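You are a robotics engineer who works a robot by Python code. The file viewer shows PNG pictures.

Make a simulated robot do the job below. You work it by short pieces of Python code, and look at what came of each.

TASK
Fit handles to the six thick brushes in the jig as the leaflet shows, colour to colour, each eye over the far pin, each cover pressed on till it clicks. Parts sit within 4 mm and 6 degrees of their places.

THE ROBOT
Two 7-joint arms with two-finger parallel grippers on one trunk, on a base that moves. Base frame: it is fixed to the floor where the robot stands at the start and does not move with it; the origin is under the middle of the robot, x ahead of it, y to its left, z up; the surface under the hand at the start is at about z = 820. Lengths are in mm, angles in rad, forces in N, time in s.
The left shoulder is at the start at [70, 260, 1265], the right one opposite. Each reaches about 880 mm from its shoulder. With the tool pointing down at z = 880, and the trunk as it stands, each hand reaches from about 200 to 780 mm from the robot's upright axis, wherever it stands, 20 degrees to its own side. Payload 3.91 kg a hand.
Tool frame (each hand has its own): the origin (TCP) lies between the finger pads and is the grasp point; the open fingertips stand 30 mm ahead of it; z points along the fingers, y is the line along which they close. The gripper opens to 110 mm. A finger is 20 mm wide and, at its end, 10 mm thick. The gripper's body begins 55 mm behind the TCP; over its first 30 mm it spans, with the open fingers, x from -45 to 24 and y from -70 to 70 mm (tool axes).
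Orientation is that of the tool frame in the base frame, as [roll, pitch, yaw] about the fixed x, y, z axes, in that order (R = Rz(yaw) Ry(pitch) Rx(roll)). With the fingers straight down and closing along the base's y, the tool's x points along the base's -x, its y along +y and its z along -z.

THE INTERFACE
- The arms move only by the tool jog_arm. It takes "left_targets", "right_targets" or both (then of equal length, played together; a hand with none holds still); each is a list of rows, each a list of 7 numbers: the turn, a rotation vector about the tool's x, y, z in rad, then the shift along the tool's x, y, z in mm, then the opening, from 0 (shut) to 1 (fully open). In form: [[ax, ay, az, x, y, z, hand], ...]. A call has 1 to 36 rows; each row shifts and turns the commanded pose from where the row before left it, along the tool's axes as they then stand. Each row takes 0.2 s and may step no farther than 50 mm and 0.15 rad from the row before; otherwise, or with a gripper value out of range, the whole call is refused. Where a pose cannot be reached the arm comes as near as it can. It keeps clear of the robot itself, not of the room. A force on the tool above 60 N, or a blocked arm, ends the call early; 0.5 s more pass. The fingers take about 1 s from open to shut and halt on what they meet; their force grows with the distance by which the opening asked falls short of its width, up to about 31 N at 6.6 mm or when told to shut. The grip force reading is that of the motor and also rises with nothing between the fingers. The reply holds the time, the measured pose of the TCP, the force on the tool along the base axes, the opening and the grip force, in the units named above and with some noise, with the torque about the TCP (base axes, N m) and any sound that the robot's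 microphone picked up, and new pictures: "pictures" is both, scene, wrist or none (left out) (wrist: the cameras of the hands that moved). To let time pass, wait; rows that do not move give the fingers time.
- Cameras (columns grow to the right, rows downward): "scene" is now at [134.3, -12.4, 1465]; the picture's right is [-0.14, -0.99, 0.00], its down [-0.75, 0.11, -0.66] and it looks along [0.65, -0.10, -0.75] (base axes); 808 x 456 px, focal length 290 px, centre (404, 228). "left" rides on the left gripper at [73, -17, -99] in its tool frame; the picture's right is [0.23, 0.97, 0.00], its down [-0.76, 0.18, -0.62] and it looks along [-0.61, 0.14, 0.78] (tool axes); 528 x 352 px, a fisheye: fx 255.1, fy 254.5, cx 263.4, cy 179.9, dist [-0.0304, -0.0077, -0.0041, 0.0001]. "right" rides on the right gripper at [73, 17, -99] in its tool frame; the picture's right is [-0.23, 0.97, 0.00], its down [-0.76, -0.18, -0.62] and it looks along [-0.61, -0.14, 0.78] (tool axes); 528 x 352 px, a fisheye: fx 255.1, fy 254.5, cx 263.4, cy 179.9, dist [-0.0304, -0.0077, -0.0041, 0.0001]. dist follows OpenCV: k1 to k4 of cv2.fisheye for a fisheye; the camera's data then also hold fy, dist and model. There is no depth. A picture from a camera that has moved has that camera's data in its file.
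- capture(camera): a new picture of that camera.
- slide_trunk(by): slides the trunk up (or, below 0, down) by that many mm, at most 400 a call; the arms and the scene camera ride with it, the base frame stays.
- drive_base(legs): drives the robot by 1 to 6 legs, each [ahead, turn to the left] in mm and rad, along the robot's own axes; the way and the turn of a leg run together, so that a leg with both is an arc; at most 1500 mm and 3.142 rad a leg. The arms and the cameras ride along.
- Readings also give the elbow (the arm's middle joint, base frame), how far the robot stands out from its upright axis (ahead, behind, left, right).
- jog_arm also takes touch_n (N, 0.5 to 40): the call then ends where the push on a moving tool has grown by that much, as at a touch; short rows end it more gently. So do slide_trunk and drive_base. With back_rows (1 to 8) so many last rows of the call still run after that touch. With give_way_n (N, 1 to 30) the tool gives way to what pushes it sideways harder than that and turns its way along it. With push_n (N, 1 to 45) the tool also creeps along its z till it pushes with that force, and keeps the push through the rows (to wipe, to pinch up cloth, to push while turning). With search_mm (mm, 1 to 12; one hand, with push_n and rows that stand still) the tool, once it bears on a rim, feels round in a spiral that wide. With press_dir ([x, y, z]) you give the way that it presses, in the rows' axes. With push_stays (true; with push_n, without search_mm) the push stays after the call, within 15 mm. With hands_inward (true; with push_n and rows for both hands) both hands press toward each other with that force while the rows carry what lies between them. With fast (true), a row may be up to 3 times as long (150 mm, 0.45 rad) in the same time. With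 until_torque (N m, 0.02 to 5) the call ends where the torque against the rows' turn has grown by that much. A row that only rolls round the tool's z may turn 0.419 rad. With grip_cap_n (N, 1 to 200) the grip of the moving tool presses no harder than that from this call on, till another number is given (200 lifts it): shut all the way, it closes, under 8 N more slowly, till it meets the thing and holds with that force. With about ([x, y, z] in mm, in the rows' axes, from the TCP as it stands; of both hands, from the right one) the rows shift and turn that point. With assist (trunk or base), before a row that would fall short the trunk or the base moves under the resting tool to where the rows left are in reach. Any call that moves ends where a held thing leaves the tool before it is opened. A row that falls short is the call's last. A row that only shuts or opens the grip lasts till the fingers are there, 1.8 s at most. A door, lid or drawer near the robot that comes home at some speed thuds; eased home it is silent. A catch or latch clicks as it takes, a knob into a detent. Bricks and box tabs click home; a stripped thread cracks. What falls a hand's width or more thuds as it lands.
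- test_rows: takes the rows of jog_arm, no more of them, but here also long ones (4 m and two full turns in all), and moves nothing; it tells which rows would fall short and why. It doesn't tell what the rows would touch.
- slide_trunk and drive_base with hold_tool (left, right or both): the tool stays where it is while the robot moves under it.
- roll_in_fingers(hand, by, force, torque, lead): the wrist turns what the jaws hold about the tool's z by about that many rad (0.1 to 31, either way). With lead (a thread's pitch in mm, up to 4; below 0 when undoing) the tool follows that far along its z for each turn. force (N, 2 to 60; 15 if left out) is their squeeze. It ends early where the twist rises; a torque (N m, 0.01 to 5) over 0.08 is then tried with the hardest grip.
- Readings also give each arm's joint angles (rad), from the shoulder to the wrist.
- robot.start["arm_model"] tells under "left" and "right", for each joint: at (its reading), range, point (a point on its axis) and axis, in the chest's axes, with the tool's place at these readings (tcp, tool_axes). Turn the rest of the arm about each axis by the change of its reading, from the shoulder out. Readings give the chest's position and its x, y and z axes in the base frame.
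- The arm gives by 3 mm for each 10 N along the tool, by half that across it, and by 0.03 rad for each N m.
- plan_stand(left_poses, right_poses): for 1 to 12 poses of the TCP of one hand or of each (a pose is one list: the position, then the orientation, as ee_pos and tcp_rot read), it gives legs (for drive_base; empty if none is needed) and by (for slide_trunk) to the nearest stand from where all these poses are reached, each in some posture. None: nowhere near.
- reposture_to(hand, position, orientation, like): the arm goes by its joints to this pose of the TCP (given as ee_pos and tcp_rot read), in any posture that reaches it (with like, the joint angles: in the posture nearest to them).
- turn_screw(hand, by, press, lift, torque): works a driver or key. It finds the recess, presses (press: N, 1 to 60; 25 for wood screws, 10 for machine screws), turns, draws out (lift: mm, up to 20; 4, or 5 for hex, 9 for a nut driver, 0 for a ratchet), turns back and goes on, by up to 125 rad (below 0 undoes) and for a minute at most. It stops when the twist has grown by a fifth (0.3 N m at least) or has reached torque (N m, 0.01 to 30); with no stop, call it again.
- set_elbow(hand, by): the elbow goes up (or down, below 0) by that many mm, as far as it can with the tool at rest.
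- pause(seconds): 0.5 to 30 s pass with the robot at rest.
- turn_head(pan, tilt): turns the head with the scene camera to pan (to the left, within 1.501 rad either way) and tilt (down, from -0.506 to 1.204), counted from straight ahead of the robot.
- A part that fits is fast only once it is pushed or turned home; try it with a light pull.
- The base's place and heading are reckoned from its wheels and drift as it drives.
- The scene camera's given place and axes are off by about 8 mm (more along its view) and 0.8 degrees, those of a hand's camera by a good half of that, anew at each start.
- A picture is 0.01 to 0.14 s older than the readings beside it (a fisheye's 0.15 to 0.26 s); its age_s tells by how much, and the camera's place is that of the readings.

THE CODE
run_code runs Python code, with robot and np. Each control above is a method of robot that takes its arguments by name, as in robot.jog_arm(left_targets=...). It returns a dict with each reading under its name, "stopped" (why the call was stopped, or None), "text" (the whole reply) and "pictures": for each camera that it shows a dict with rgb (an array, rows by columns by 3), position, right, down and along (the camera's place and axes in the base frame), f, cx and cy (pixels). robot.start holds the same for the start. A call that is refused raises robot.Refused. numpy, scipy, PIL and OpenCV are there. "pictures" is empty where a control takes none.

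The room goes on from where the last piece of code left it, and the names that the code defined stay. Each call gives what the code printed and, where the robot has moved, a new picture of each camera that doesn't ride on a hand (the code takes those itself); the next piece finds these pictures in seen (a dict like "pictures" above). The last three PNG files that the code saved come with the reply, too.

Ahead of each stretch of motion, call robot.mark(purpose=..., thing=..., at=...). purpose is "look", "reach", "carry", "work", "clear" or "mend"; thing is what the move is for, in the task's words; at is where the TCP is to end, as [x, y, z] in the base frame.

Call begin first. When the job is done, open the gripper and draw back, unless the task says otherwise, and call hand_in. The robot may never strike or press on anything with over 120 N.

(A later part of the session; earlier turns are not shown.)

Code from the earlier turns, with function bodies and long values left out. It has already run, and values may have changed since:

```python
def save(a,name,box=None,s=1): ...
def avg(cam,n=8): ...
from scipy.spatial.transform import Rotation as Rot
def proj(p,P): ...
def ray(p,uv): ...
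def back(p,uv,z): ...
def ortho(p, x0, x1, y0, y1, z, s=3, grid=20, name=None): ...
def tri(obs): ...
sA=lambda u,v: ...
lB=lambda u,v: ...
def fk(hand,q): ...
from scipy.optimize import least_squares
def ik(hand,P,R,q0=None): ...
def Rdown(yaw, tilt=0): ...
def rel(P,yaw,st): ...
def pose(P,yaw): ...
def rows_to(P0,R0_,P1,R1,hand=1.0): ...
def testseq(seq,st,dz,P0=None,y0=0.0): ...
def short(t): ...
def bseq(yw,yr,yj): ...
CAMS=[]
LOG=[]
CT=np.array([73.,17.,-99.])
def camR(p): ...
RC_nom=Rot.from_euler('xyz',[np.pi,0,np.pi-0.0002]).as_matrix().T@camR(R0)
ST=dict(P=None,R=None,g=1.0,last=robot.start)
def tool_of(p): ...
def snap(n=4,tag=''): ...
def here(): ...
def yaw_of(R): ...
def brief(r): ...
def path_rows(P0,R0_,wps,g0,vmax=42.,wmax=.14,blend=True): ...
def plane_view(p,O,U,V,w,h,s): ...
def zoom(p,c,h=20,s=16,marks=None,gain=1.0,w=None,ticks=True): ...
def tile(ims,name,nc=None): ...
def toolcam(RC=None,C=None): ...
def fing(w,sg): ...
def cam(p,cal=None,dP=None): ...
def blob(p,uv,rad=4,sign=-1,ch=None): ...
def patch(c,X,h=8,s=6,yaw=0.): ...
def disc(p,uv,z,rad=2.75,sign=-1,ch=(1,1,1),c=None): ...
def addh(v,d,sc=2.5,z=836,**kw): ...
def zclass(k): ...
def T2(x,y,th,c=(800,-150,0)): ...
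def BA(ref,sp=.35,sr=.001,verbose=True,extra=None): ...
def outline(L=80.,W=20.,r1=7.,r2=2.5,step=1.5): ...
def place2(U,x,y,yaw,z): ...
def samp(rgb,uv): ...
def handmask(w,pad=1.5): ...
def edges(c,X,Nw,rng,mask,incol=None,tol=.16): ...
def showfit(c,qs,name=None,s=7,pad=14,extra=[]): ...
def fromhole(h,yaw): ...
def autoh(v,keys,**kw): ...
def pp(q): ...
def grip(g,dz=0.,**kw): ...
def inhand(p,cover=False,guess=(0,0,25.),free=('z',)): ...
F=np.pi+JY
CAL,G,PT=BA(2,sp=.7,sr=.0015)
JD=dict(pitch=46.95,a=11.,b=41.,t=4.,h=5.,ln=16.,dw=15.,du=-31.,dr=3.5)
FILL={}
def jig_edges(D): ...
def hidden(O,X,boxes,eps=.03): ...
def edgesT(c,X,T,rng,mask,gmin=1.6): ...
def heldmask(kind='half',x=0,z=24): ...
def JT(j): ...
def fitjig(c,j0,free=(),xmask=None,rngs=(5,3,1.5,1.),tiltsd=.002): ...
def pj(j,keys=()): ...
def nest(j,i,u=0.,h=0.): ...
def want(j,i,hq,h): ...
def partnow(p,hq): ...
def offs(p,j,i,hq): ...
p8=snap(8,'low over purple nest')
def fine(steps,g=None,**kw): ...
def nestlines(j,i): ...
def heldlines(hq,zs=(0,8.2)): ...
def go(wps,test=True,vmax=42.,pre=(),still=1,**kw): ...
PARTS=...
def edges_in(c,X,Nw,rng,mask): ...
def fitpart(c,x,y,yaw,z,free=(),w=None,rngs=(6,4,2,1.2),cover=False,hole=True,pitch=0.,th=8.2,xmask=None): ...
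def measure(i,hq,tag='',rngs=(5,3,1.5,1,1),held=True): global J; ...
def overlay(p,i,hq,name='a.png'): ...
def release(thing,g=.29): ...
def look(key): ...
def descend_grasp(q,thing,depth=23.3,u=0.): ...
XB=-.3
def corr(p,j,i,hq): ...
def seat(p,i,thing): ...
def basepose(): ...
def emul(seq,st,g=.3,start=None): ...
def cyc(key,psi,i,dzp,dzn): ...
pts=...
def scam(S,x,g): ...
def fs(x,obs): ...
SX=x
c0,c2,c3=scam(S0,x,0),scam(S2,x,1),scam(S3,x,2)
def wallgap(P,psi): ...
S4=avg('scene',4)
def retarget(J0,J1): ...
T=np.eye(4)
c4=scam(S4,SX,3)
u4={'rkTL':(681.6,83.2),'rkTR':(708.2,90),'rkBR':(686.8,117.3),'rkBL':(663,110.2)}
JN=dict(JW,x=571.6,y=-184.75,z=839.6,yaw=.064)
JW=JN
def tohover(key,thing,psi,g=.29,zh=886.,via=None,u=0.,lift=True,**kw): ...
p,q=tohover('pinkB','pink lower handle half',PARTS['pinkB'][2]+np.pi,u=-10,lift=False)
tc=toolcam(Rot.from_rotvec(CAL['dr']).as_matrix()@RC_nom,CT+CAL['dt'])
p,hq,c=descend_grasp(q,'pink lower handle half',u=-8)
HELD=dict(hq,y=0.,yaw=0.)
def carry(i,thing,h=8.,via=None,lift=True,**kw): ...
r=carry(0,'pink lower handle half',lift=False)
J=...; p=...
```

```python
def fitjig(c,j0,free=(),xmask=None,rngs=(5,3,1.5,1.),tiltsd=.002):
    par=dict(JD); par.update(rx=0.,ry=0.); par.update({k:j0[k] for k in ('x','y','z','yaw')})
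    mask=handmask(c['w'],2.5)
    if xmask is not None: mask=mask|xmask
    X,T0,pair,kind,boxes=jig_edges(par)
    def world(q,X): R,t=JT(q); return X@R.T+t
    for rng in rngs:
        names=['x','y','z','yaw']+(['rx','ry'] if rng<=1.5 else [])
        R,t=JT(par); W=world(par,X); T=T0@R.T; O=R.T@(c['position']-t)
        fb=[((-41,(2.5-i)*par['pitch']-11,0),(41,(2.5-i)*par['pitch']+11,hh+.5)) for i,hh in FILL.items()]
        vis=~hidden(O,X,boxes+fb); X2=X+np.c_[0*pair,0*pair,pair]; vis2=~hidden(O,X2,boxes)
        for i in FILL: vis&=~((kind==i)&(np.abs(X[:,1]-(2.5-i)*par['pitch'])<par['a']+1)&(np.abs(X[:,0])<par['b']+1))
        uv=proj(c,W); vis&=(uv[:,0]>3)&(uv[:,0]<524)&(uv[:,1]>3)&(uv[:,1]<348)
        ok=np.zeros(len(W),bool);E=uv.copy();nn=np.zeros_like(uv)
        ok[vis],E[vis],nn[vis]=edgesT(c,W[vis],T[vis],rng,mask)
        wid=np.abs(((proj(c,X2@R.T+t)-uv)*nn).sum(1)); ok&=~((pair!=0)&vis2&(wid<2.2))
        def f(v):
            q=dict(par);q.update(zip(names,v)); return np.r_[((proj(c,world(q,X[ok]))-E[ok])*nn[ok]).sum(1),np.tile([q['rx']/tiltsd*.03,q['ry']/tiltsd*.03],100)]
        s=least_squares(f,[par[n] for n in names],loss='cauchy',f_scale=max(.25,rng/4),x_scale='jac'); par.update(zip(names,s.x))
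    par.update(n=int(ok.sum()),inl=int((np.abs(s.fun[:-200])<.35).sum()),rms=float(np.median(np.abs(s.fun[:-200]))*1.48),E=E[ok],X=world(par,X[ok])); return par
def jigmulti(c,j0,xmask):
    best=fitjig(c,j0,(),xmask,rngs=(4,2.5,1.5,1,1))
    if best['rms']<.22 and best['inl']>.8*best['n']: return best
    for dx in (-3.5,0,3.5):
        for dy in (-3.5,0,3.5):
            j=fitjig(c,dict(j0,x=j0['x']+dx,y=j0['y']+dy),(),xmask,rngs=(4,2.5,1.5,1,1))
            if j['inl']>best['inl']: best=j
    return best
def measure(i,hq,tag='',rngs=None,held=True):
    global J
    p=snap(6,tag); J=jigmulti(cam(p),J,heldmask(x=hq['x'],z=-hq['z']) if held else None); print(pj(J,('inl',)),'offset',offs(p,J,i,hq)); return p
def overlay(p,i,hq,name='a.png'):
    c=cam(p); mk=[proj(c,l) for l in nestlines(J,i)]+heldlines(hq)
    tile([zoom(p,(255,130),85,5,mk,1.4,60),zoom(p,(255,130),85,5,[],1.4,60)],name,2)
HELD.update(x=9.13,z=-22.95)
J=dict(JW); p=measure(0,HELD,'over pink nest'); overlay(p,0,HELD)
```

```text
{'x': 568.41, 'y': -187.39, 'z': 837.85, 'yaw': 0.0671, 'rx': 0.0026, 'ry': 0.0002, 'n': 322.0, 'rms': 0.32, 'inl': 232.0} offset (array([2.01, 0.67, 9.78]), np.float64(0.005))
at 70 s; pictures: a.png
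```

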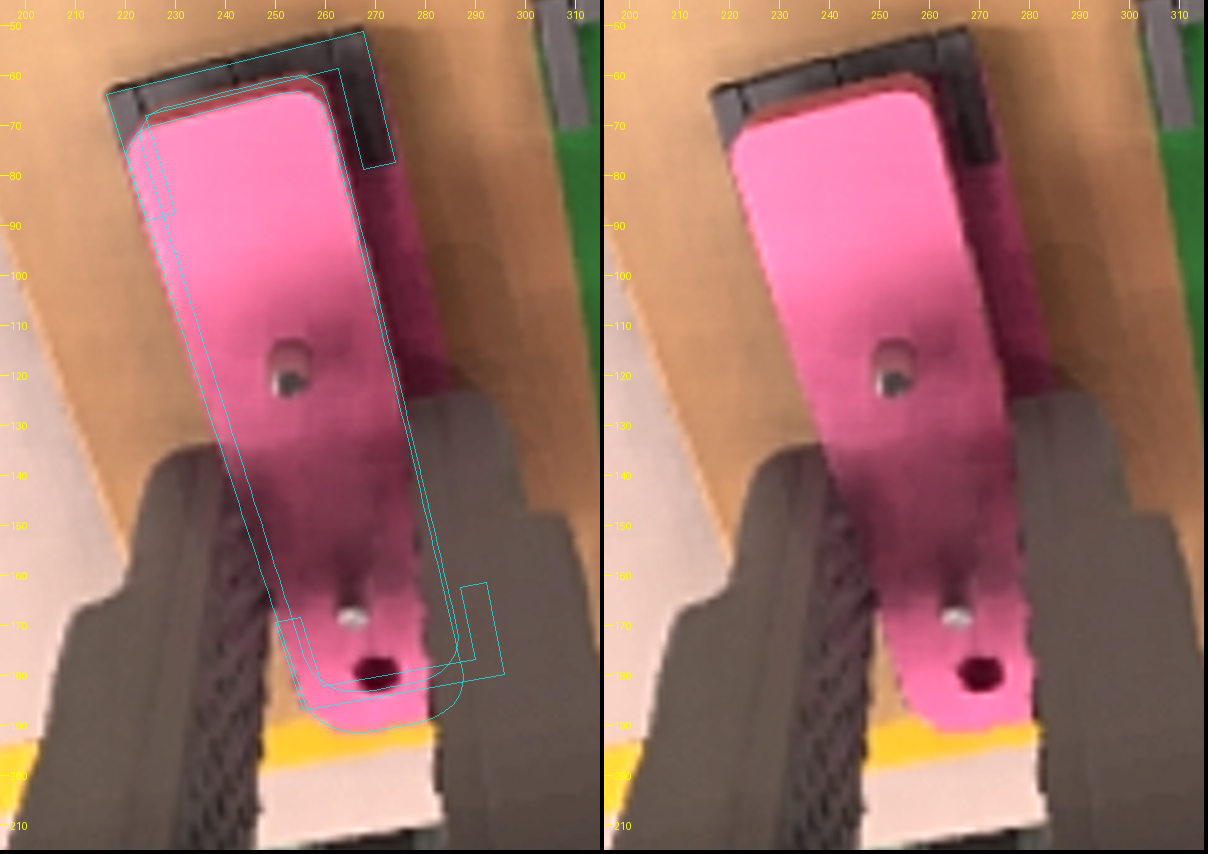

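```python
c=cam(p); m=heldmask(x=HELD['x'],z=23)
j=fitjig(c,J,(),m,rngs=(2,1.5,1.5,1,1),tiltsd=.05); print(pj(j,('inl',)),offs(p,j,0,HELD))
save(zoom(p,(385,110),85,5,[e for e in j['E']]+[proj(c,l) for i in range(6) for l in nestlines(j,i)],1.3,140),'a.png')
Fsave=dict(FILL)
for pc in CAMS:
    if pc['tag'] in('over purple nest','in purple nest','low over purple nest','over red nest','in red nest','over teal nest','in nest'):
        FILL.clear(); FILL.update({5:8.2} if 'red' in pc['tag'] else ({5:8.2,4:8.2} if pc['tag'] in('over teal nest','in nest') else {}))
        j=fitjig(cam(pc),dict(x=569.3,y=-185.2,z=839.5,yaw=.0675),(),heldmask(),rngs=(5,3,2,1.5,1,1),tiltsd=.05); print(pc['tag'],pj(j,('inl',)))
FILL.clear();FILL.update(Fsave)
```

```text
{'x': 568.42, 'y': -187.39, 'z': 837.85, 'yaw': 0.0666, 'rx': 0.0037, 'ry': 0.0005, 'n': 322.0, 'rms': 0.32, 'inl': 228.0} (array([1.95, 0.67, 9.64]), np.float64(0.0054))
over purple nest {'x': 571.04, 'y': -184.14, 'z': 840.0, 'yaw': 0.0657, 'rx': 0.0006, 'ry': -0.0007, 'n': 501.0, 'rms': 0.17, 'inl': 401.0}
low over purple nest {'x': 569.66, 'y': -183.58, 'z': 839.53, 'yaw': 0.0677, 'rx': 0.0005, 'ry': -0.0001, 'n': 568.0, 'rms': 0.13, 'inl': 520.0}
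in purple nest {'x': 570.43, 'y': -184.66, 'z': 839.3, 'yaw': 0.0651, 'rx': -0.0018, 'ry': -0.0012, 'n': 573.0, 'rms': 0.13, 'inl': 533.0}
in purple nest {'x': 570.39, 'y': -184.58, 'z': 839.17, 'yaw': 0.0648, 'rx': -0.0015, 'ry': -0.0018, 'n': 573.0, 'rms': 0.14, 'inl': 525.0}
in purple nest {'x': 569.68, 'y': -185.7, 'z': 839.0, 'yaw': 0.0674, 'rx': 0.001, 'ry': -0.0002, 'n': 583.0, 'rms': 0.13, 'inl': 532.0}
over red nest {'x': 569.37, 'y': -186.49, 'z': 839.52, 'yaw': 0.07, 'rx': 0.0014, 'ry': -0.0014, 'n': 489.0, 'rms': 0.14, 'inl': 451.0}
over red nest {'x': 569.18, 'y': -185.76, 'z': 840.25, 'yaw': 0.0723, 'rx': -0.0011, 'ry': -0.0023, 'n': 487.0, 'rms': 0.15, 'inl': 446.0}
in red nest {'x': 568.12, 'y': -185.74, 'z': 840.21, 'yaw': 0.0683, 'rx': -0.0009, 'ry': -0.0014, 'n': 502.0, 'rms': 0.16, 'inl': 467.0}
in red nest {'x': 569.84, 'y': -185.08, 'z': 839.72, 'yaw': 0.0679, 'rx': 0.0013, 'ry': -0.0009, 'n': 506.0, 'rms': 0.15, 'inl': 468.0}
over teal nest {'x': 569.07, 'y': -186.17, 'z': 839.76, 'yaw': 0.0666, 'rx': 0.002, 'ry': -0.0037, 'n': 398.0, 'rms': 0.17, 'inl': 355.0}
in nest {'x': 569.33, 'y': -186.7, 'z': 839.85, 'yaw': 0.0686, 'rx': 0.0007, 'ry': -0.0027, 'n': 392.0, 'rms': 0.17, 'inl': 339.0}
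in nest {'x': 569.36, 'y': -185.8, 'z': 838.06, 'yaw': 0.0678, 'rx': -0.0005, 'ry': -0.0021, 'n': 406.0, 'rms': 0.18, 'inl': 365.0}
in nest {'x': 569.83, 'y': -185.1, 'z': 838.69, 'yaw': 0.0677, 'rx': -0.0003, 'ry': -0.0021, 'n': 407.0, 'rms': 0.18, 'inl': 355.0}
at 70 s; pictures: a.png
```

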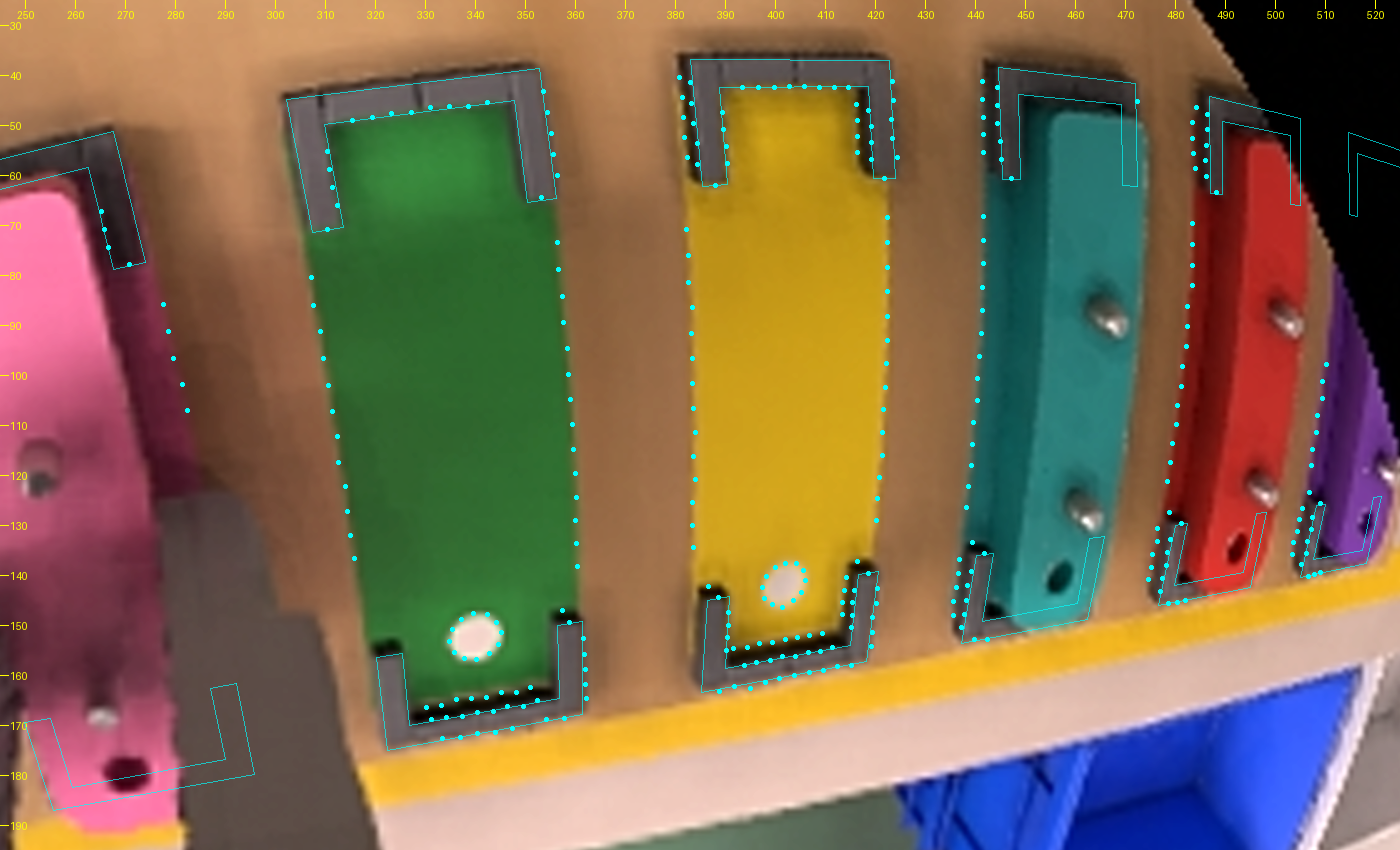

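```python
def jig_corr(c,par,xmask,fill,rng=1.2):
    mask=handmask(c['w'],2.5)|xmask; X,T0,pair,kind,boxes=jig_edges(par); R,t=JT(par); W=X@R.T+t; O=R.T@(c['position']-t)
    fb=[((-41,(2.5-i)*par['pitch']-11,0),(41,(2.5-i)*par['pitch']+11,hh+.5)) for i,hh in fill.items()]
    vis=~hidden(O,X,boxes+fb); X2=X+np.c_[0*pair,0*pair,pair]; vis2=~hidden(O,X2,boxes)
    for i in fill: vis&=~((kind==i)&(np.abs(X[:,1]-(2.5-i)*par['pitch'])<par['a']+1)&(np.abs(X[:,0])<par['b']+1))
    uv=proj(c,W); vis&=(uv[:,0]>3)&(uv[:,0]<524)&(uv[:,1]>3)&(uv[:,1]<348)
    ok=np.zeros(len(W),bool);E=uv.copy();nn=np.zeros_like(uv); ok[vis],E[vis],nn[vis]=edgesT(c,W[vis],T0[vis]@R.T,rng,mask)
    wid=np.abs(((proj(c,X2@R.T+t)-uv)*nn).sum(1)); ok&=~((pair!=0)&vis2&(wid<2.2)); return ok,E,nn
bytag=lambda t:[c_ for c_ in CAMS if c_['tag']==t]
JV=[(p8,{},heldmask()),(bytag('in red nest')[-1],{5:8.2},heldmask()),(bytag('over teal nest')[0],{5:8.2,4:8.2},heldmask()),(p,{5:8.2,4:8.2,3:8.2},heldmask(x=9))]
poses=[]
for pc,fl,m in JV:
    FILL.clear();FILL.update(fl); poses.append(jigmulti(cam(pc),dict(x=569.3,y=-185.8,z=839.,yaw=.0675),m))
FILL.clear();FILL.update(Fsave)
dn=['a','b','t','h','ln','dw','du','dr']; pn=['x','y','z','yaw','rx','ry']; D=dict(JD)
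for intr in (False,False,True):
    cs=[cam(pc) for pc,_,_ in JV]; co=[jig_corr(c_,{**q_,**D},m,fl) for c_,q_,(pc,fl,m) in zip(cs,poses,JV)]
    def f(v):
        d=dict(D,**dict(zip(dn,v))); X=jig_edges(d)[0]; out=[]; ii=v[len(dn):len(dn)+5]
        for k,(c_,(ok,E,nn)) in enumerate(zip(cs,co)):
            q_=dict(zip(pn,v[len(dn)+5+6*k:])); R,t=JT(q_); cc=dict(c_)
            if intr: cc.update(f=c_['f']+ii[0],fy=c_['fy']+ii[1],cx=c_['cx']+ii[2],cy=c_['cy']+ii[3],dist=c_['dist']+[ii[4]/100,0,0,0])
            out.append(((proj(cc,X[ok]@R.T+t)-E[ok])*nn[ok]).sum(1))
        return np.r_[np.concatenate(out),ii*.1]
    s=least_squares(f,[D[k] for k in dn]+[0]*5+[q_[k] for q_ in poses for k in pn],loss='cauchy',f_scale=.3,x_scale='jac')
    print(intr,dict(zip(dn,s.x.round(2))),s.x[len(dn):len(dn)+5].round(2),'cost',round(s.cost,1))
    j=0
    for k,(ok,_,_) in enumerate(co):
        print('   rms',round(np.median(np.abs(s.fun[j:j+ok.sum()]))*1.48,3),s.x[len(dn)+5+6*k:][:6].round(4)); j+=ok.sum()
    if not intr:
        D.update(zip(dn,s.x)); 
        for k,q_ in enumerate(poses): q_.update(zip(pn,s.x[len(dn)+5+6*k:]))
```

```text
False {'a': np.float64(10.71), 'b': np.float64(40.61), 't': np.float64(3.59), 'h': np.float64(3.61), 'ln': np.float64(15.54), 'dw': np.float64(14.95), 'du': np.float64(-30.66), 'dr': np.float64(3.54)} [ 0. -0. -0.  0.  0.] cost 27.6
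   rms 0.141 [ 5.696785e+02 -1.835522e+02  8.395040e+02  6.750000e-02  6.000000e-04
 -3.000000e-04]
   rms 0.159 [ 5.698209e+02 -1.850598e+02  8.396958e+02  6.750000e-02  1.500000e-03
 -1.500000e-03]
   rms 0.16 [ 5.690441e+02 -1.861734e+02  8.397389e+02  6.610000e-02  2.300000e-03
 -4.200000e-03]
   rms 0.303 [ 5.684426e+02 -1.873986e+02  8.378296e+02  6.720000e-02  3.100000e-03
 -9.000000e-04]
False {'a': np.float64(10.72), 'b': np.float64(40.61), 't': np.float64(3.6), 'h': np.float64(3.61), 'ln': np.float64(15.54), 'dw': np.float64(14.95), 'du': np.float64(-30.66), 'dr': np.float64(3.54)} [-0. -0.  0. -0.  0.] cost 28.0
   rms 0.14 [ 5.696827e+02 -1.835539e+02  8.395057e+02  6.750000e-02  6.000000e-04
 -3.000000e-04]
   rms 0.159 [ 5.698256e+02 -1.850598e+02  8.396944e+02  6.760000e-02  1.500000e-03
 -1.500000e-03]
   rms 0.162 [ 5.690343e+02 -1.861724e+02  8.397473e+02  6.600000e-02  2.200000e-03
 -4.200000e-03]
   rms 0.286 [ 5.684509e+02 -1.873939e+02  8.378573e+02  6.710000e-02  3.400000e-03
 -1.400000e-03]
True {'a': np.float64(10.72), 'b': np.float64(40.63), 't': np.float64(3.6), 'h': np.float64(3.62), 'ln': np.float64(15.55), 'dw': np.float64(14.95), 'du': np.float64(-30.68), 'dr': np.float64(3.54)} [-0.5  -0.89 -0.18 -0.17  0.06] cost 28.1
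   rms 0.14 [ 5.697429e+02 -1.836748e+02  8.398188e+02  6.780000e-02  1.500000e-03
  1.800000e-03]
   rms 0.16 [ 5.699086e+02 -1.851994e+02  8.399994e+02  6.790000e-02  2.100000e-03
  5.000000e-04]
   rms 0.163 [ 5.691431e+02 -1.863203e+02  8.400655e+02  6.630000e-02  2.400000e-03
 -2.200000e-03]
   rms 0.29 [ 5.686699e+02 -1.875100e+02  8.382725e+02  6.780000e-02  2.200000e-03
 -5.000000e-04]
at 70 s; pictures: none, as the robot has not moved
```

```python
JD.update({k:float(D[k]) for k in dn})
def jigmulti(c,j0,xmask):
    best=fitjig(c,j0,(),xmask,rngs=(4,2.5,1.5,1,1))
    if best['rms']<.33 and best['inl']>.69*best['n']: return best
    for dx in (-3.5,0,3.5):
        for dy in (-3.5,0,3.5):
            j=fitjig(c,dict(j0,x=j0['x']+dx,y=j0['y']+dy),(),xmask,rngs=(4,2.5,1.5,1,1))
            if j['inl']>best['inl']: best=j
    return best
def seat(p,i,thing):
    dx,dy,h,dyaw=corr(p,J,i,HELD)
    robot.mark(purpose='carry',thing=thing,at=(here()[0]+[dx,dy,-h]).tolist())
    d1=max(.3,h-5.8); d2=(h+2.2-d1)/4
    fine([(dx*.85,dy*.85,-d1,dyaw*.7)]+[(0,0,-d2,0)]*4,touch_n=4)
    p=measure(i,HELD,'in nest')
    for k in range(2):
        dx,dy,h,dyaw=corr(p,J,i,HELD)
        if h<1.6: break
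        robot.mark(purpose='work',thing=thing,at=(here()[0]+[dx,dy,-h]).tolist())
        kk=(np.hypot(dx,dy)+.6)/np.hypot(dx,dy)
        fine([(dx*kk/3,dy*kk/3,0,dyaw/3)]*3+[(0,0,0,0)]*3,push_n=5)
        p=measure(i,HELD,'in nest')
    overlay(p,i,HELD); return p,offs(p,J,i,HELD)[0][2]<1.6
p,ok=seat(p,0,'pink lower handle half'); print(ok)
```

```text
t 71.9 stop stopped in row 5 (right hand): the force on the tool changed by as much as was asked; the commanded pose now lies on the row's line, as far along as the tool got ee [551.1, -70.3, 870.1] [-3.138, 0.002, 0.062] F [-0.4, 0.0, 1.0] T [0.0, 0.03, -0.03] w 19.1 gf 30.6 q [0.724, 1.306, -2.143, 2.328, -0.278, -0.937, -0.264] chest [162.1, 38.6, 1367.6]
   >> ["right joints allow a turn about the tool's z of: [3.316, -2.618]", "stopped in row 5 (right hand): the force on the tool changed by as much as was asked; the commanded pose now lies on the row's line, as far along as the tool got"]
{'x': 568.0, 'y': -185.79, 'z': 838.65, 'yaw': 0.0625, 'rx': 0.0011, 'ry': -0.001, 'n': 321.0, 'rms': 0.26, 'inl': 251.0} offset (array([0.22, 0.3 , 0.01]), np.float64(-0.0027))
True
at 72 s; pictures: scene, a.png
```

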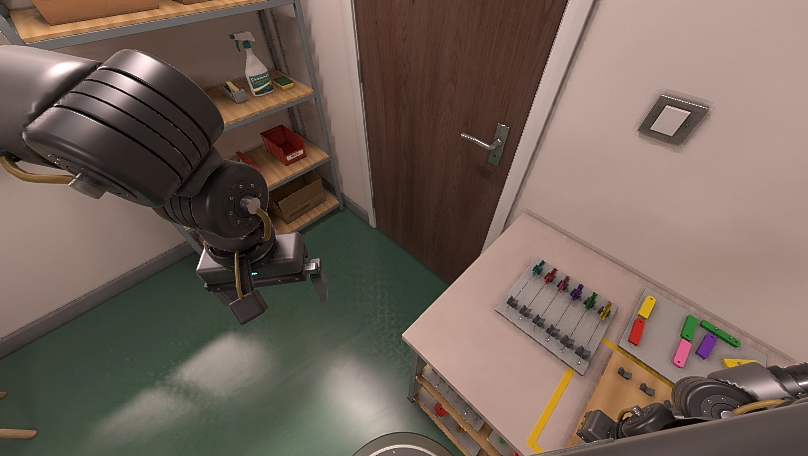

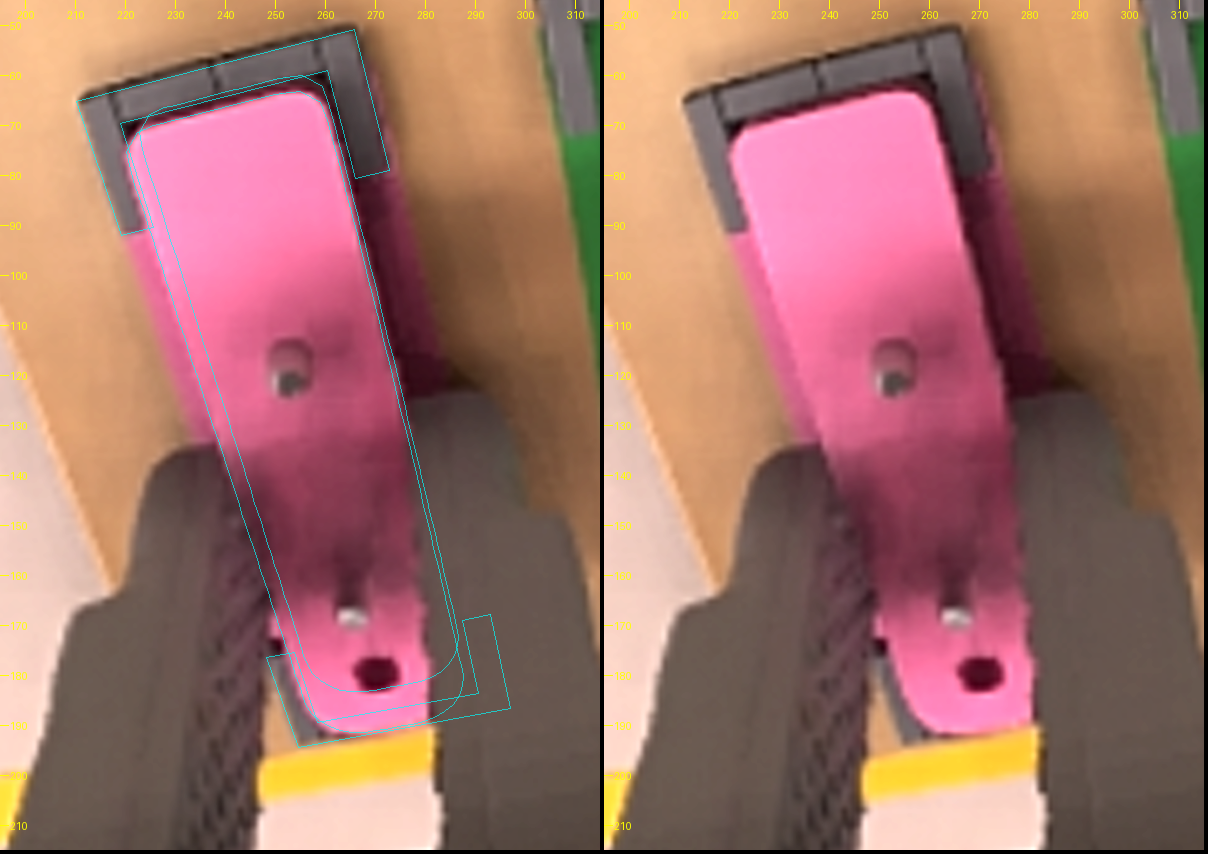

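```python
FILL[0]=8.2; JW.update(x=568.2,y=-186.5,z=838.6,yaw=.065)
b=basepose(); x,y,yw=PARTS['yellowB']; psi=yw-np.pi
P,_=here()
print(emul([(P+[30,-10,42],3.0,0),([x-25,y+10,907],psi,0),([x,y,886],psi,0),([x,y,858],psi,0),([x,y,905],psi,0),([610,-165,900],F,0),([567,-163,868],F,0)],b))
```

```text
OK
at 72 s; pictures: scene
```

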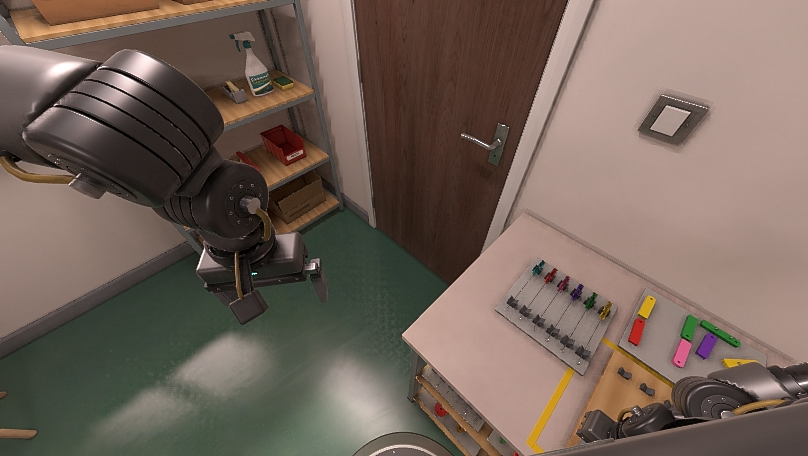

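```python
release('pink lower handle half')
p,q=tohover('yellowB','yellow lower handle half',psi)
```

```text
t 72.4 stop None ee [551.5, -70.3, 869.8] [-3.138, 0.002, 0.062] F [0.6, 0.3, 0.4] T [0.01, 0.03, 0.02] w 31.8 gf 0.0 q [0.724, 1.306, -2.143, 2.328, -0.278, -0.935, -0.264] chest [162.2, 38.6, 1367.6]
   >> ["right joints allow a turn about the tool's z of: [3.316, -2.618]"]
wall gap 54.8
t 79.2 stop None ee [990.0, -240.0, 888.1] [3.139, 0.0, 2.362] F [-0.1, -0.6, 0.9] T [0.0, 0.0, -0.03] w 31.8 gf 0.0 q [0.724, 1.271, -1.878, 0.504, -0.588, 0.73, 3.032] chest [160.8, 38.6, 1368.8]
   >> ["right joints allow a turn about the tool's z of: [0.175, -6.283]"]
   cam-derived [ 990.9 -239.4  888.5] -0.7827 zaxis [ 0.0011  0.0046 -1.    ] rows 32
yellowB {'x': 990.53, 'y': -238.28, 'yaw': 2.3641, 'z': 836.88, 'pitch': 0.0, 'th': 8.2, 'n': 123.0, 'rms': 0.14, 'hole': 0.1}
at 79 s; pictures: scene, a.png
```

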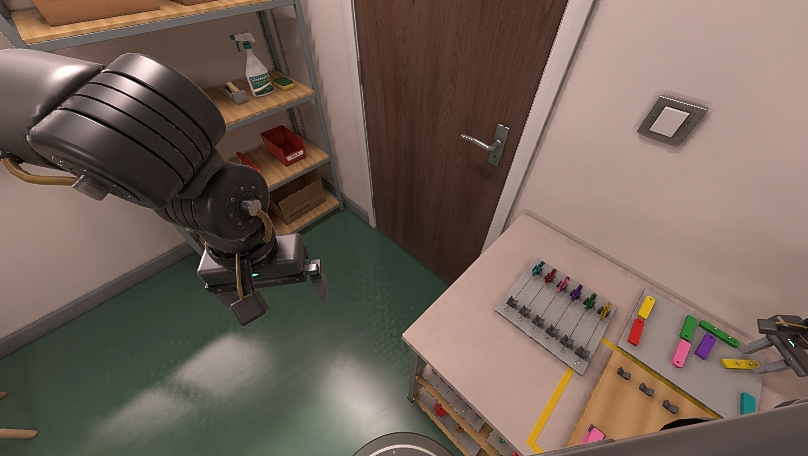

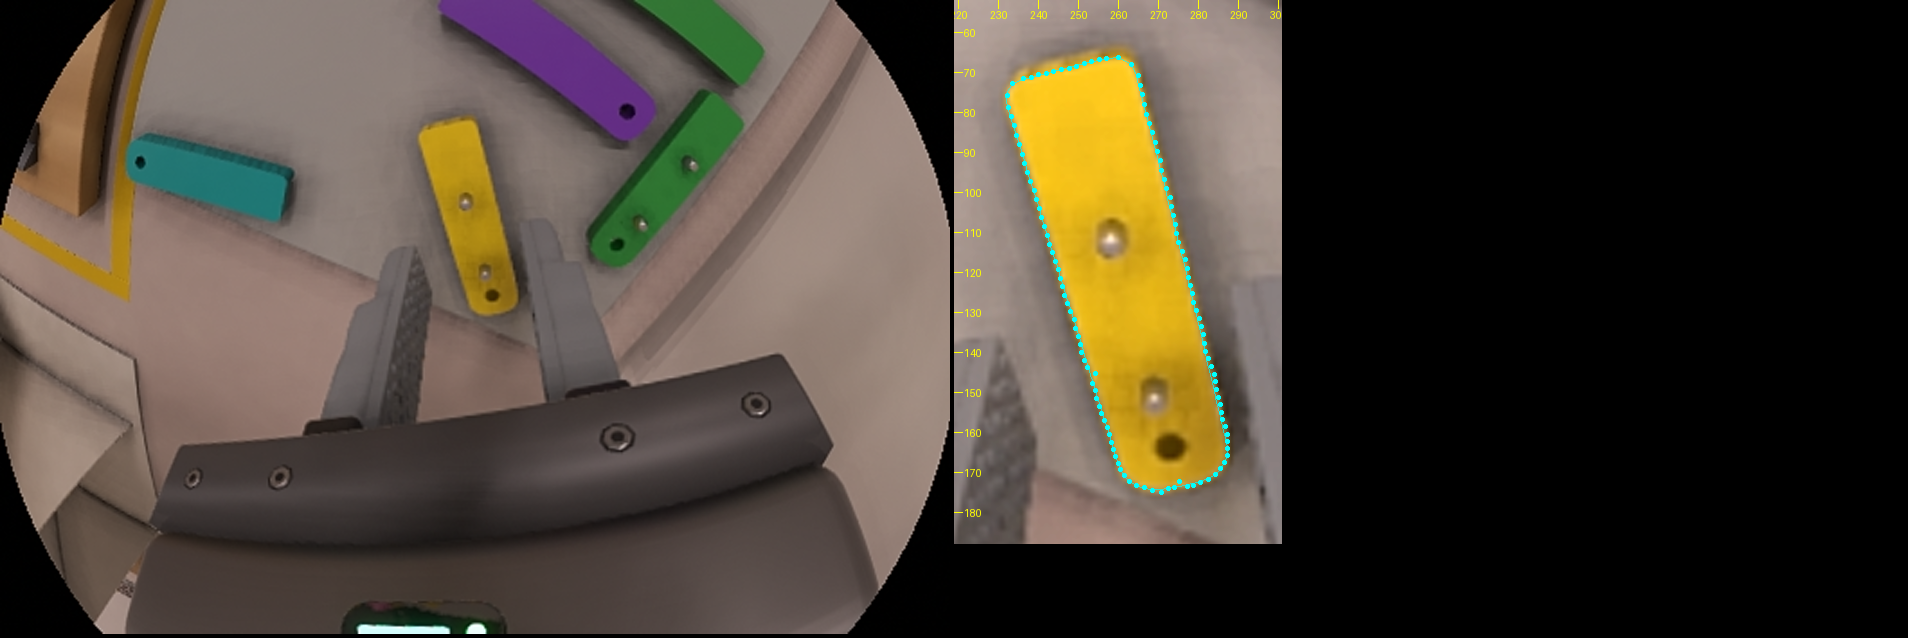

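```python
c=cam(p)
for k in ('greenB','purpleC','tealC'):
    s=PARTS[k]; qq=fitpart(c,*s,836.9,rngs=(8,6,4,2,1.2)); print(k,np.round(s,2),pp(qq))
t=emul([([q['x'],q['y'],859],q['yaw']-np.pi,0)],basepose()); print(t); assert t=='OK'
p,hq,c=descend_grasp(q,'yellow lower handle half')
HELD=dict(hq,y=0.,yaw=0.)
assert 17<ST['last']['right_grip_width']<21 and abs(hq['z']+23.3)<2
r=carry(2,'yellow lower handle half')
if r: J=dict(JW); p=measure(2,HELD,'over yellow nest'); overlay(p,2,HELD); print(pp(inhand(p,guess=(HELD['x'],0,23))[0]))
```

```text
greenB [1040.4  -184.56    1.58] {'x': 1040.43, 'y': -183.24, 'yaw': 1.5703, 'z': 836.9, 'pitch': 0.0, 'th': 8.2, 'n': 117.0, 'rms': 0.12, 'hole': 0.17}
purpleC [ 979.01 -170.72    3.08] {'x': 979.17, 'y': -169.48, 'yaw': 3.0812, 'z': 836.9, 'pitch': 0.0, 'th': 8.2, 'n': 96.0, 'rms': 0.1, 'hole': 0.09}
tealC [ 8.8596e+02 -2.6991e+02  1.7000e-01] {'x': 883.07, 'y': -270.7, 'yaw': 0.1755, 'z': 836.9, 'pitch': 0.0, 'th': 8.2, 'n': 123.0, 'rms': 0.11, 'hole': 0.03}
OK
t 81.1 stop None ee [988.7, -238.2, 860.0] [3.14, 0.001, 2.37] F [-0.7, 0.1, 0.3] T [0.02, -0.02, 0.02] w 19.1 gf 30.6 q [0.604, 1.138, -1.829, 0.265, -0.567, 0.843, 3.011] chest [162.9, 38.3, 1366.9]
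   >> ["right joints allow a turn about the tool's z of: [0.0, -6.283]"]
in hand {'x': -1.55, 'y': 0.05, 'yaw': -0.0015, 'z': -23.21, 'pitch': 0.0, 'th': 8.3, 'n': 69.0, 'rms': 0.14, 'hole': 0.09}
wall gap 56.0
t 88.2 stop None ee [569.2, -164.6, 876.2] [3.14, -0.004, 0.063] F [0.2, 0.0, 0.2] T [-0.01, 0.0, 0.02] w 19.1 gf 31.0 q [-0.22, 1.517, -1.456, 2.258, 0.143, -0.74, -0.735] chest [162.9, 39.1, 1365.6]
   >> ["right joints allow a turn about the tool's z of: [3.665, -2.269]"]
   cam-derived [ 570.1 -164.7  875.2] -3.0823 zaxis [ 0.0048 -0.0031 -1.    ] rows 33
{'x': 569.16, 'y': -186.96, 'z': 838.97, 'yaw': 0.0636, 'rx': -0.0019, 'ry': -0.0018, 'n': 218.0, 'rms': 0.23, 'inl': 180.0} offset (array([ 0.96, -1.41,  4.86]), np.float64(-0.0043))
{'x': -1.65, 'y': 0.19, 'yaw': -0.003, 'z': -23.31, 'pitch': 0.0, 'th': 8.3, 'n': 66.0, 'rms': 0.11, 'hole': 0.06}
at 88 s; pictures: scene, a.png
```

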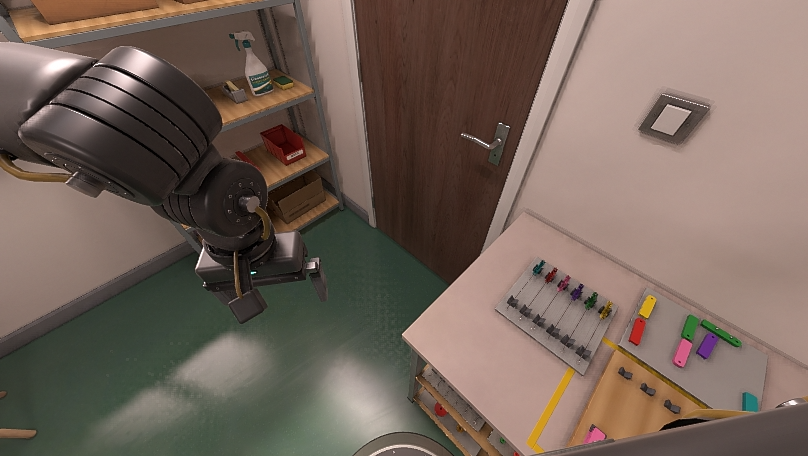

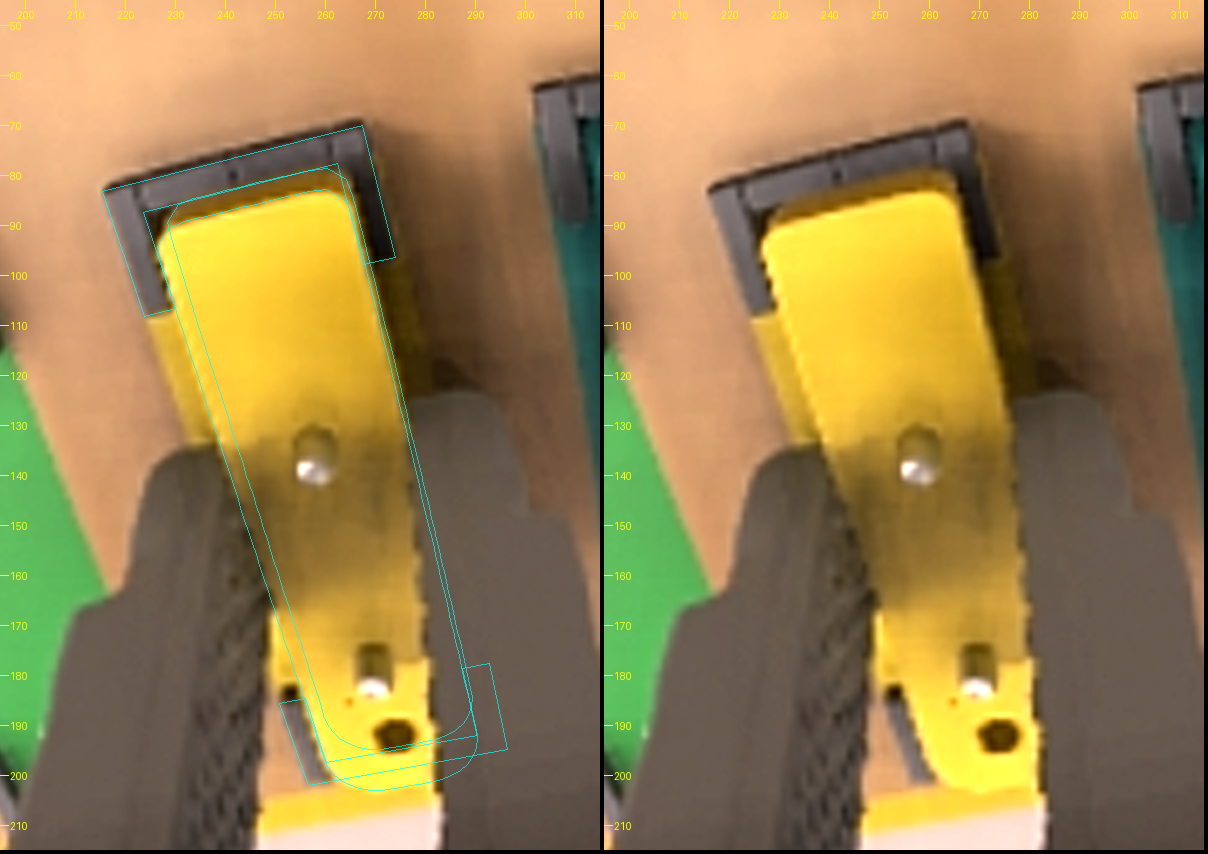

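```python
print(ST['last']['right_elbow'],LOG[-2]['right_elbow'])
def seat(p,i,thing):
    dx,dy,h,dyaw=corr(p,J,i,HELD)
    robot.mark(purpose='carry',thing=thing,at=(here()[0]+[dx,dy,-h]).tolist())
    d1=h-5.8 if h>5.8 else 0.; d2=(h+2.2-d1)/4
    fine([(dx*.85,dy*.85,-d1,dyaw*.7)]+[(0,0,-d2,0)]*4,touch_n=4)
    p=measure(i,HELD,'in nest')
    for k in range(2):
        dx,dy,h,dyaw=corr(p,J,i,HELD)
        if h<1.6: break
        robot.mark(purpose='work',thing=thing,at=(here()[0]+[dx,dy,-h]).tolist())
        kk=(np.hypot(dx,dy)+.6)/np.hypot(dx,dy)
        fine([(dx*kk/3,dy*kk/3,0,dyaw/3)]*3+[(0,0,0,0)]*3,push_n=5)
        p=measure(i,HELD,'in nest')
    overlay(p,i,HELD); return p,offs(p,J,i,HELD)[0][2]<1.6
p,ok=seat(p,2,'yellow lower handle half'); print(ok)
```

```text
[733.1, -253.8, 1315.5] [751.3, -138.2, 1207.9]
t 89.9 stop stopped in row 5 (right hand): the force on the tool changed by as much as was asked; the commanded pose now lies on the row's line, as far along as the tool got ee [566.6, -164.9, 871.2] [3.139, 0.002, 0.07] F [0.8, -0.8, 1.3] T [0.0, 0.05, -0.06] w 19.1 gf 31.5 q [-0.216, 1.504, -1.45, 2.248, 0.127, -0.738, -0.735] chest [162.6, 38.9, 1365.6]
   >> ["right joints allow a turn about the tool's z of: [3.665, -2.269]", "stopped in row 5 (right hand): the force on the tool changed by as much as was asked; the commanded pose now lies on the row's line, as far along as the tool got"]
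{'x': 568.91, 'y': -187.67, 'z': 839.24, 'yaw': 0.0629, 'rx': -0.0003, 'ry': -0.001, 'n': 213.0, 'rms': 0.29, 'inl': 170.0} offset (array([-0.51, -0.46,  0.34]), np.float64(0.0049))
True
at 90 s; pictures: scene, a.png
```

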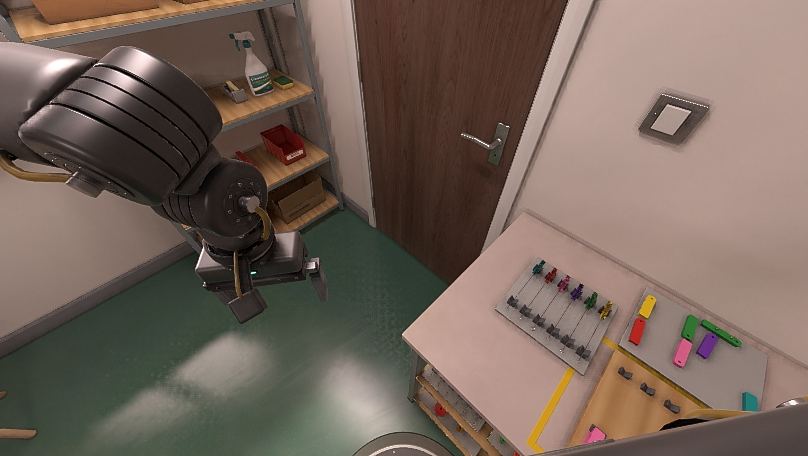

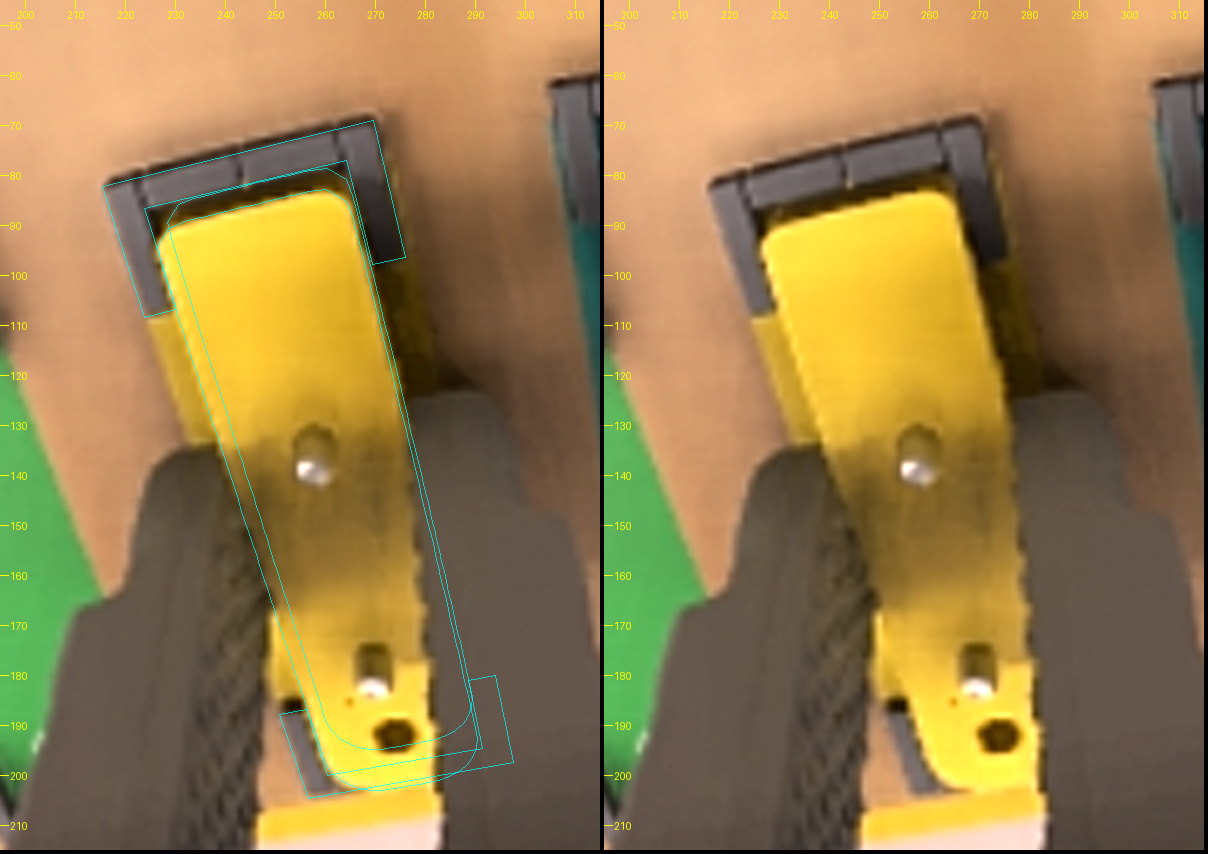

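```python
FILL[2]=8.2; PARTS['greenB']=(1040.4,-183.5,1.572); PARTS['purpleC']=(979.2,-169.6,3.081); PARTS['tealC']=(883.1,-270.7,.1755)
x,y,yw=PARTS['greenB']; psi=yw+np.pi; P,_=here(); y-=14
for dz in (-50,-70,-100,-130):
    print(dz,emul([(P+[30,0,42],F,0),([x-60,y,900-dz],psi,0),([x-60,y,900],psi,dz),([x,y,886],psi,dz),([x,y,858],psi,dz),([x,y,858-dz],psi,0),([x-70,y,858-dz],psi,0),([605,-113,900],F,0),([551,-117,868],F,0)],basepose()))
    print(dz,emul([(P+[30,0,42],F,0),([x-10,y,886-dz],psi,0),([x,y,886-dz],psi,0),([x,y,886],psi,dz),([x,y,858],psi,dz)],basepose()))
```

```text
-50 OK
-50 OK
-70 OK
-70 OK
-100 OK
-100 OK
-130 OK
-130 OK
at 90 s; pictures: scene
```

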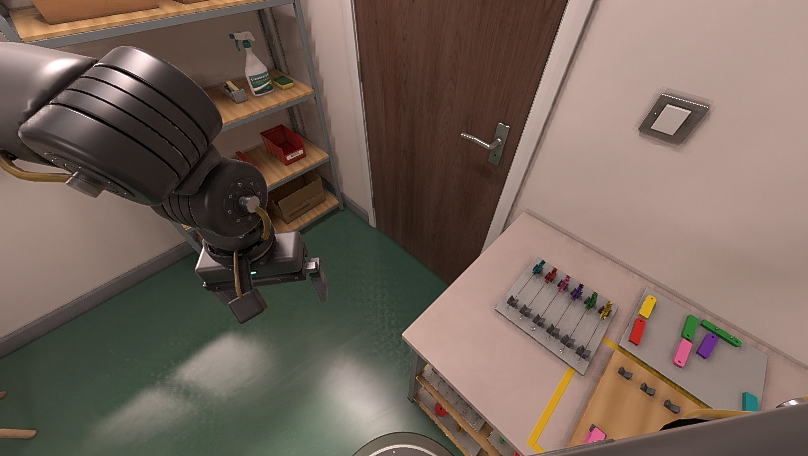

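```python
def wallgap(P,psi):
    R=Rdown(psi); pts=[(np.array([73,17,0]),27)]+[(np.array([a,b,0]),0) for a in (-45,24) for b in (-57,57)]+[(np.zeros(3),57)]
    return min(1093-.0664*((P+R@p_)[1]-200)-(P+R@p_)[0]-r_ for p_,r_ in pts)
release('yellow lower handle half',.27)
P,_=here(); robot.mark(purpose='reach',thing='green lower handle half',at=[x,y,888])
print(wallgap(np.array([x,y,0]),psi))
r=go([(P+[0,0,22],ST['yaw'],.27),(P+[35,0,42],ST['yaw']+.05,.27),([x-70,y,955],psi,.27),([x-12,y,958],psi,.27),([x,y,958],psi,.27)],still=0)
if r and not r['stopped']:
    r=brief(robot.slide_trunk(by=-70)); print(r['right_elbow'],here()[0])
    p,q=look('greenB')
```

```text
t 90.4 stop None ee [566.5, -165.4, 871.0] [-3.138, -0.005, 0.071] F [0.3, -0.7, -1.0] T [-0.01, 0.05, -0.01] w 29.9 gf 0.1 q [-0.223, 1.503, -1.456, 2.246, 0.155, -0.738, -0.754] chest [162.7, 38.7, 1365.6]
   >> ["right joints allow a turn about the tool's z of: [3.665, -2.269]"]
20.42477493475394
t 95.1 stop None ee [1040.7, -198.4, 958.2] [-3.14, 0.002, 1.566] F [0.8, -0.1, 0.1] T [0.04, 0.02, -0.01] w 29.9 gf 0.1 q [1.023, 1.152, -2.316, 0.227, -0.637, 1.03, -2.407] chest [162.5, 38.4, 1369.2]
   >> ["right joints allow a turn about the tool's z of: [5.411, -0.698]"]
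   cam-derived [1041.6 -199.4  958.4] -1.5784 zaxis [-0.0021 -0.002  -1.    ] rows 15
t 96.5 stop None ee [1040.4, -198.7, 888.0] [-3.141, 0.002, 1.566] F [0.3, 0.1, 0.0] T [-0.02, 0.02, -0.01] w 29.9 gf 0.1 q [1.026, 1.154, -2.313, 0.23, -0.648, 1.025, -2.419] chest [162.1, 38.0, 1296.3]
[778.7, -110.4, 1190.2] [1041.03083532 -198.67107938  888.79589395]
greenB {'x': 1039.46, 'y': -183.63, 'yaw': 1.5719, 'z': 835.0, 'pitch': 0.0, 'th': 8.2, 'n': 123.0, 'rms': 0.2, 'hole': 0.28}
at 97 s; pictures: scene, a.png
```

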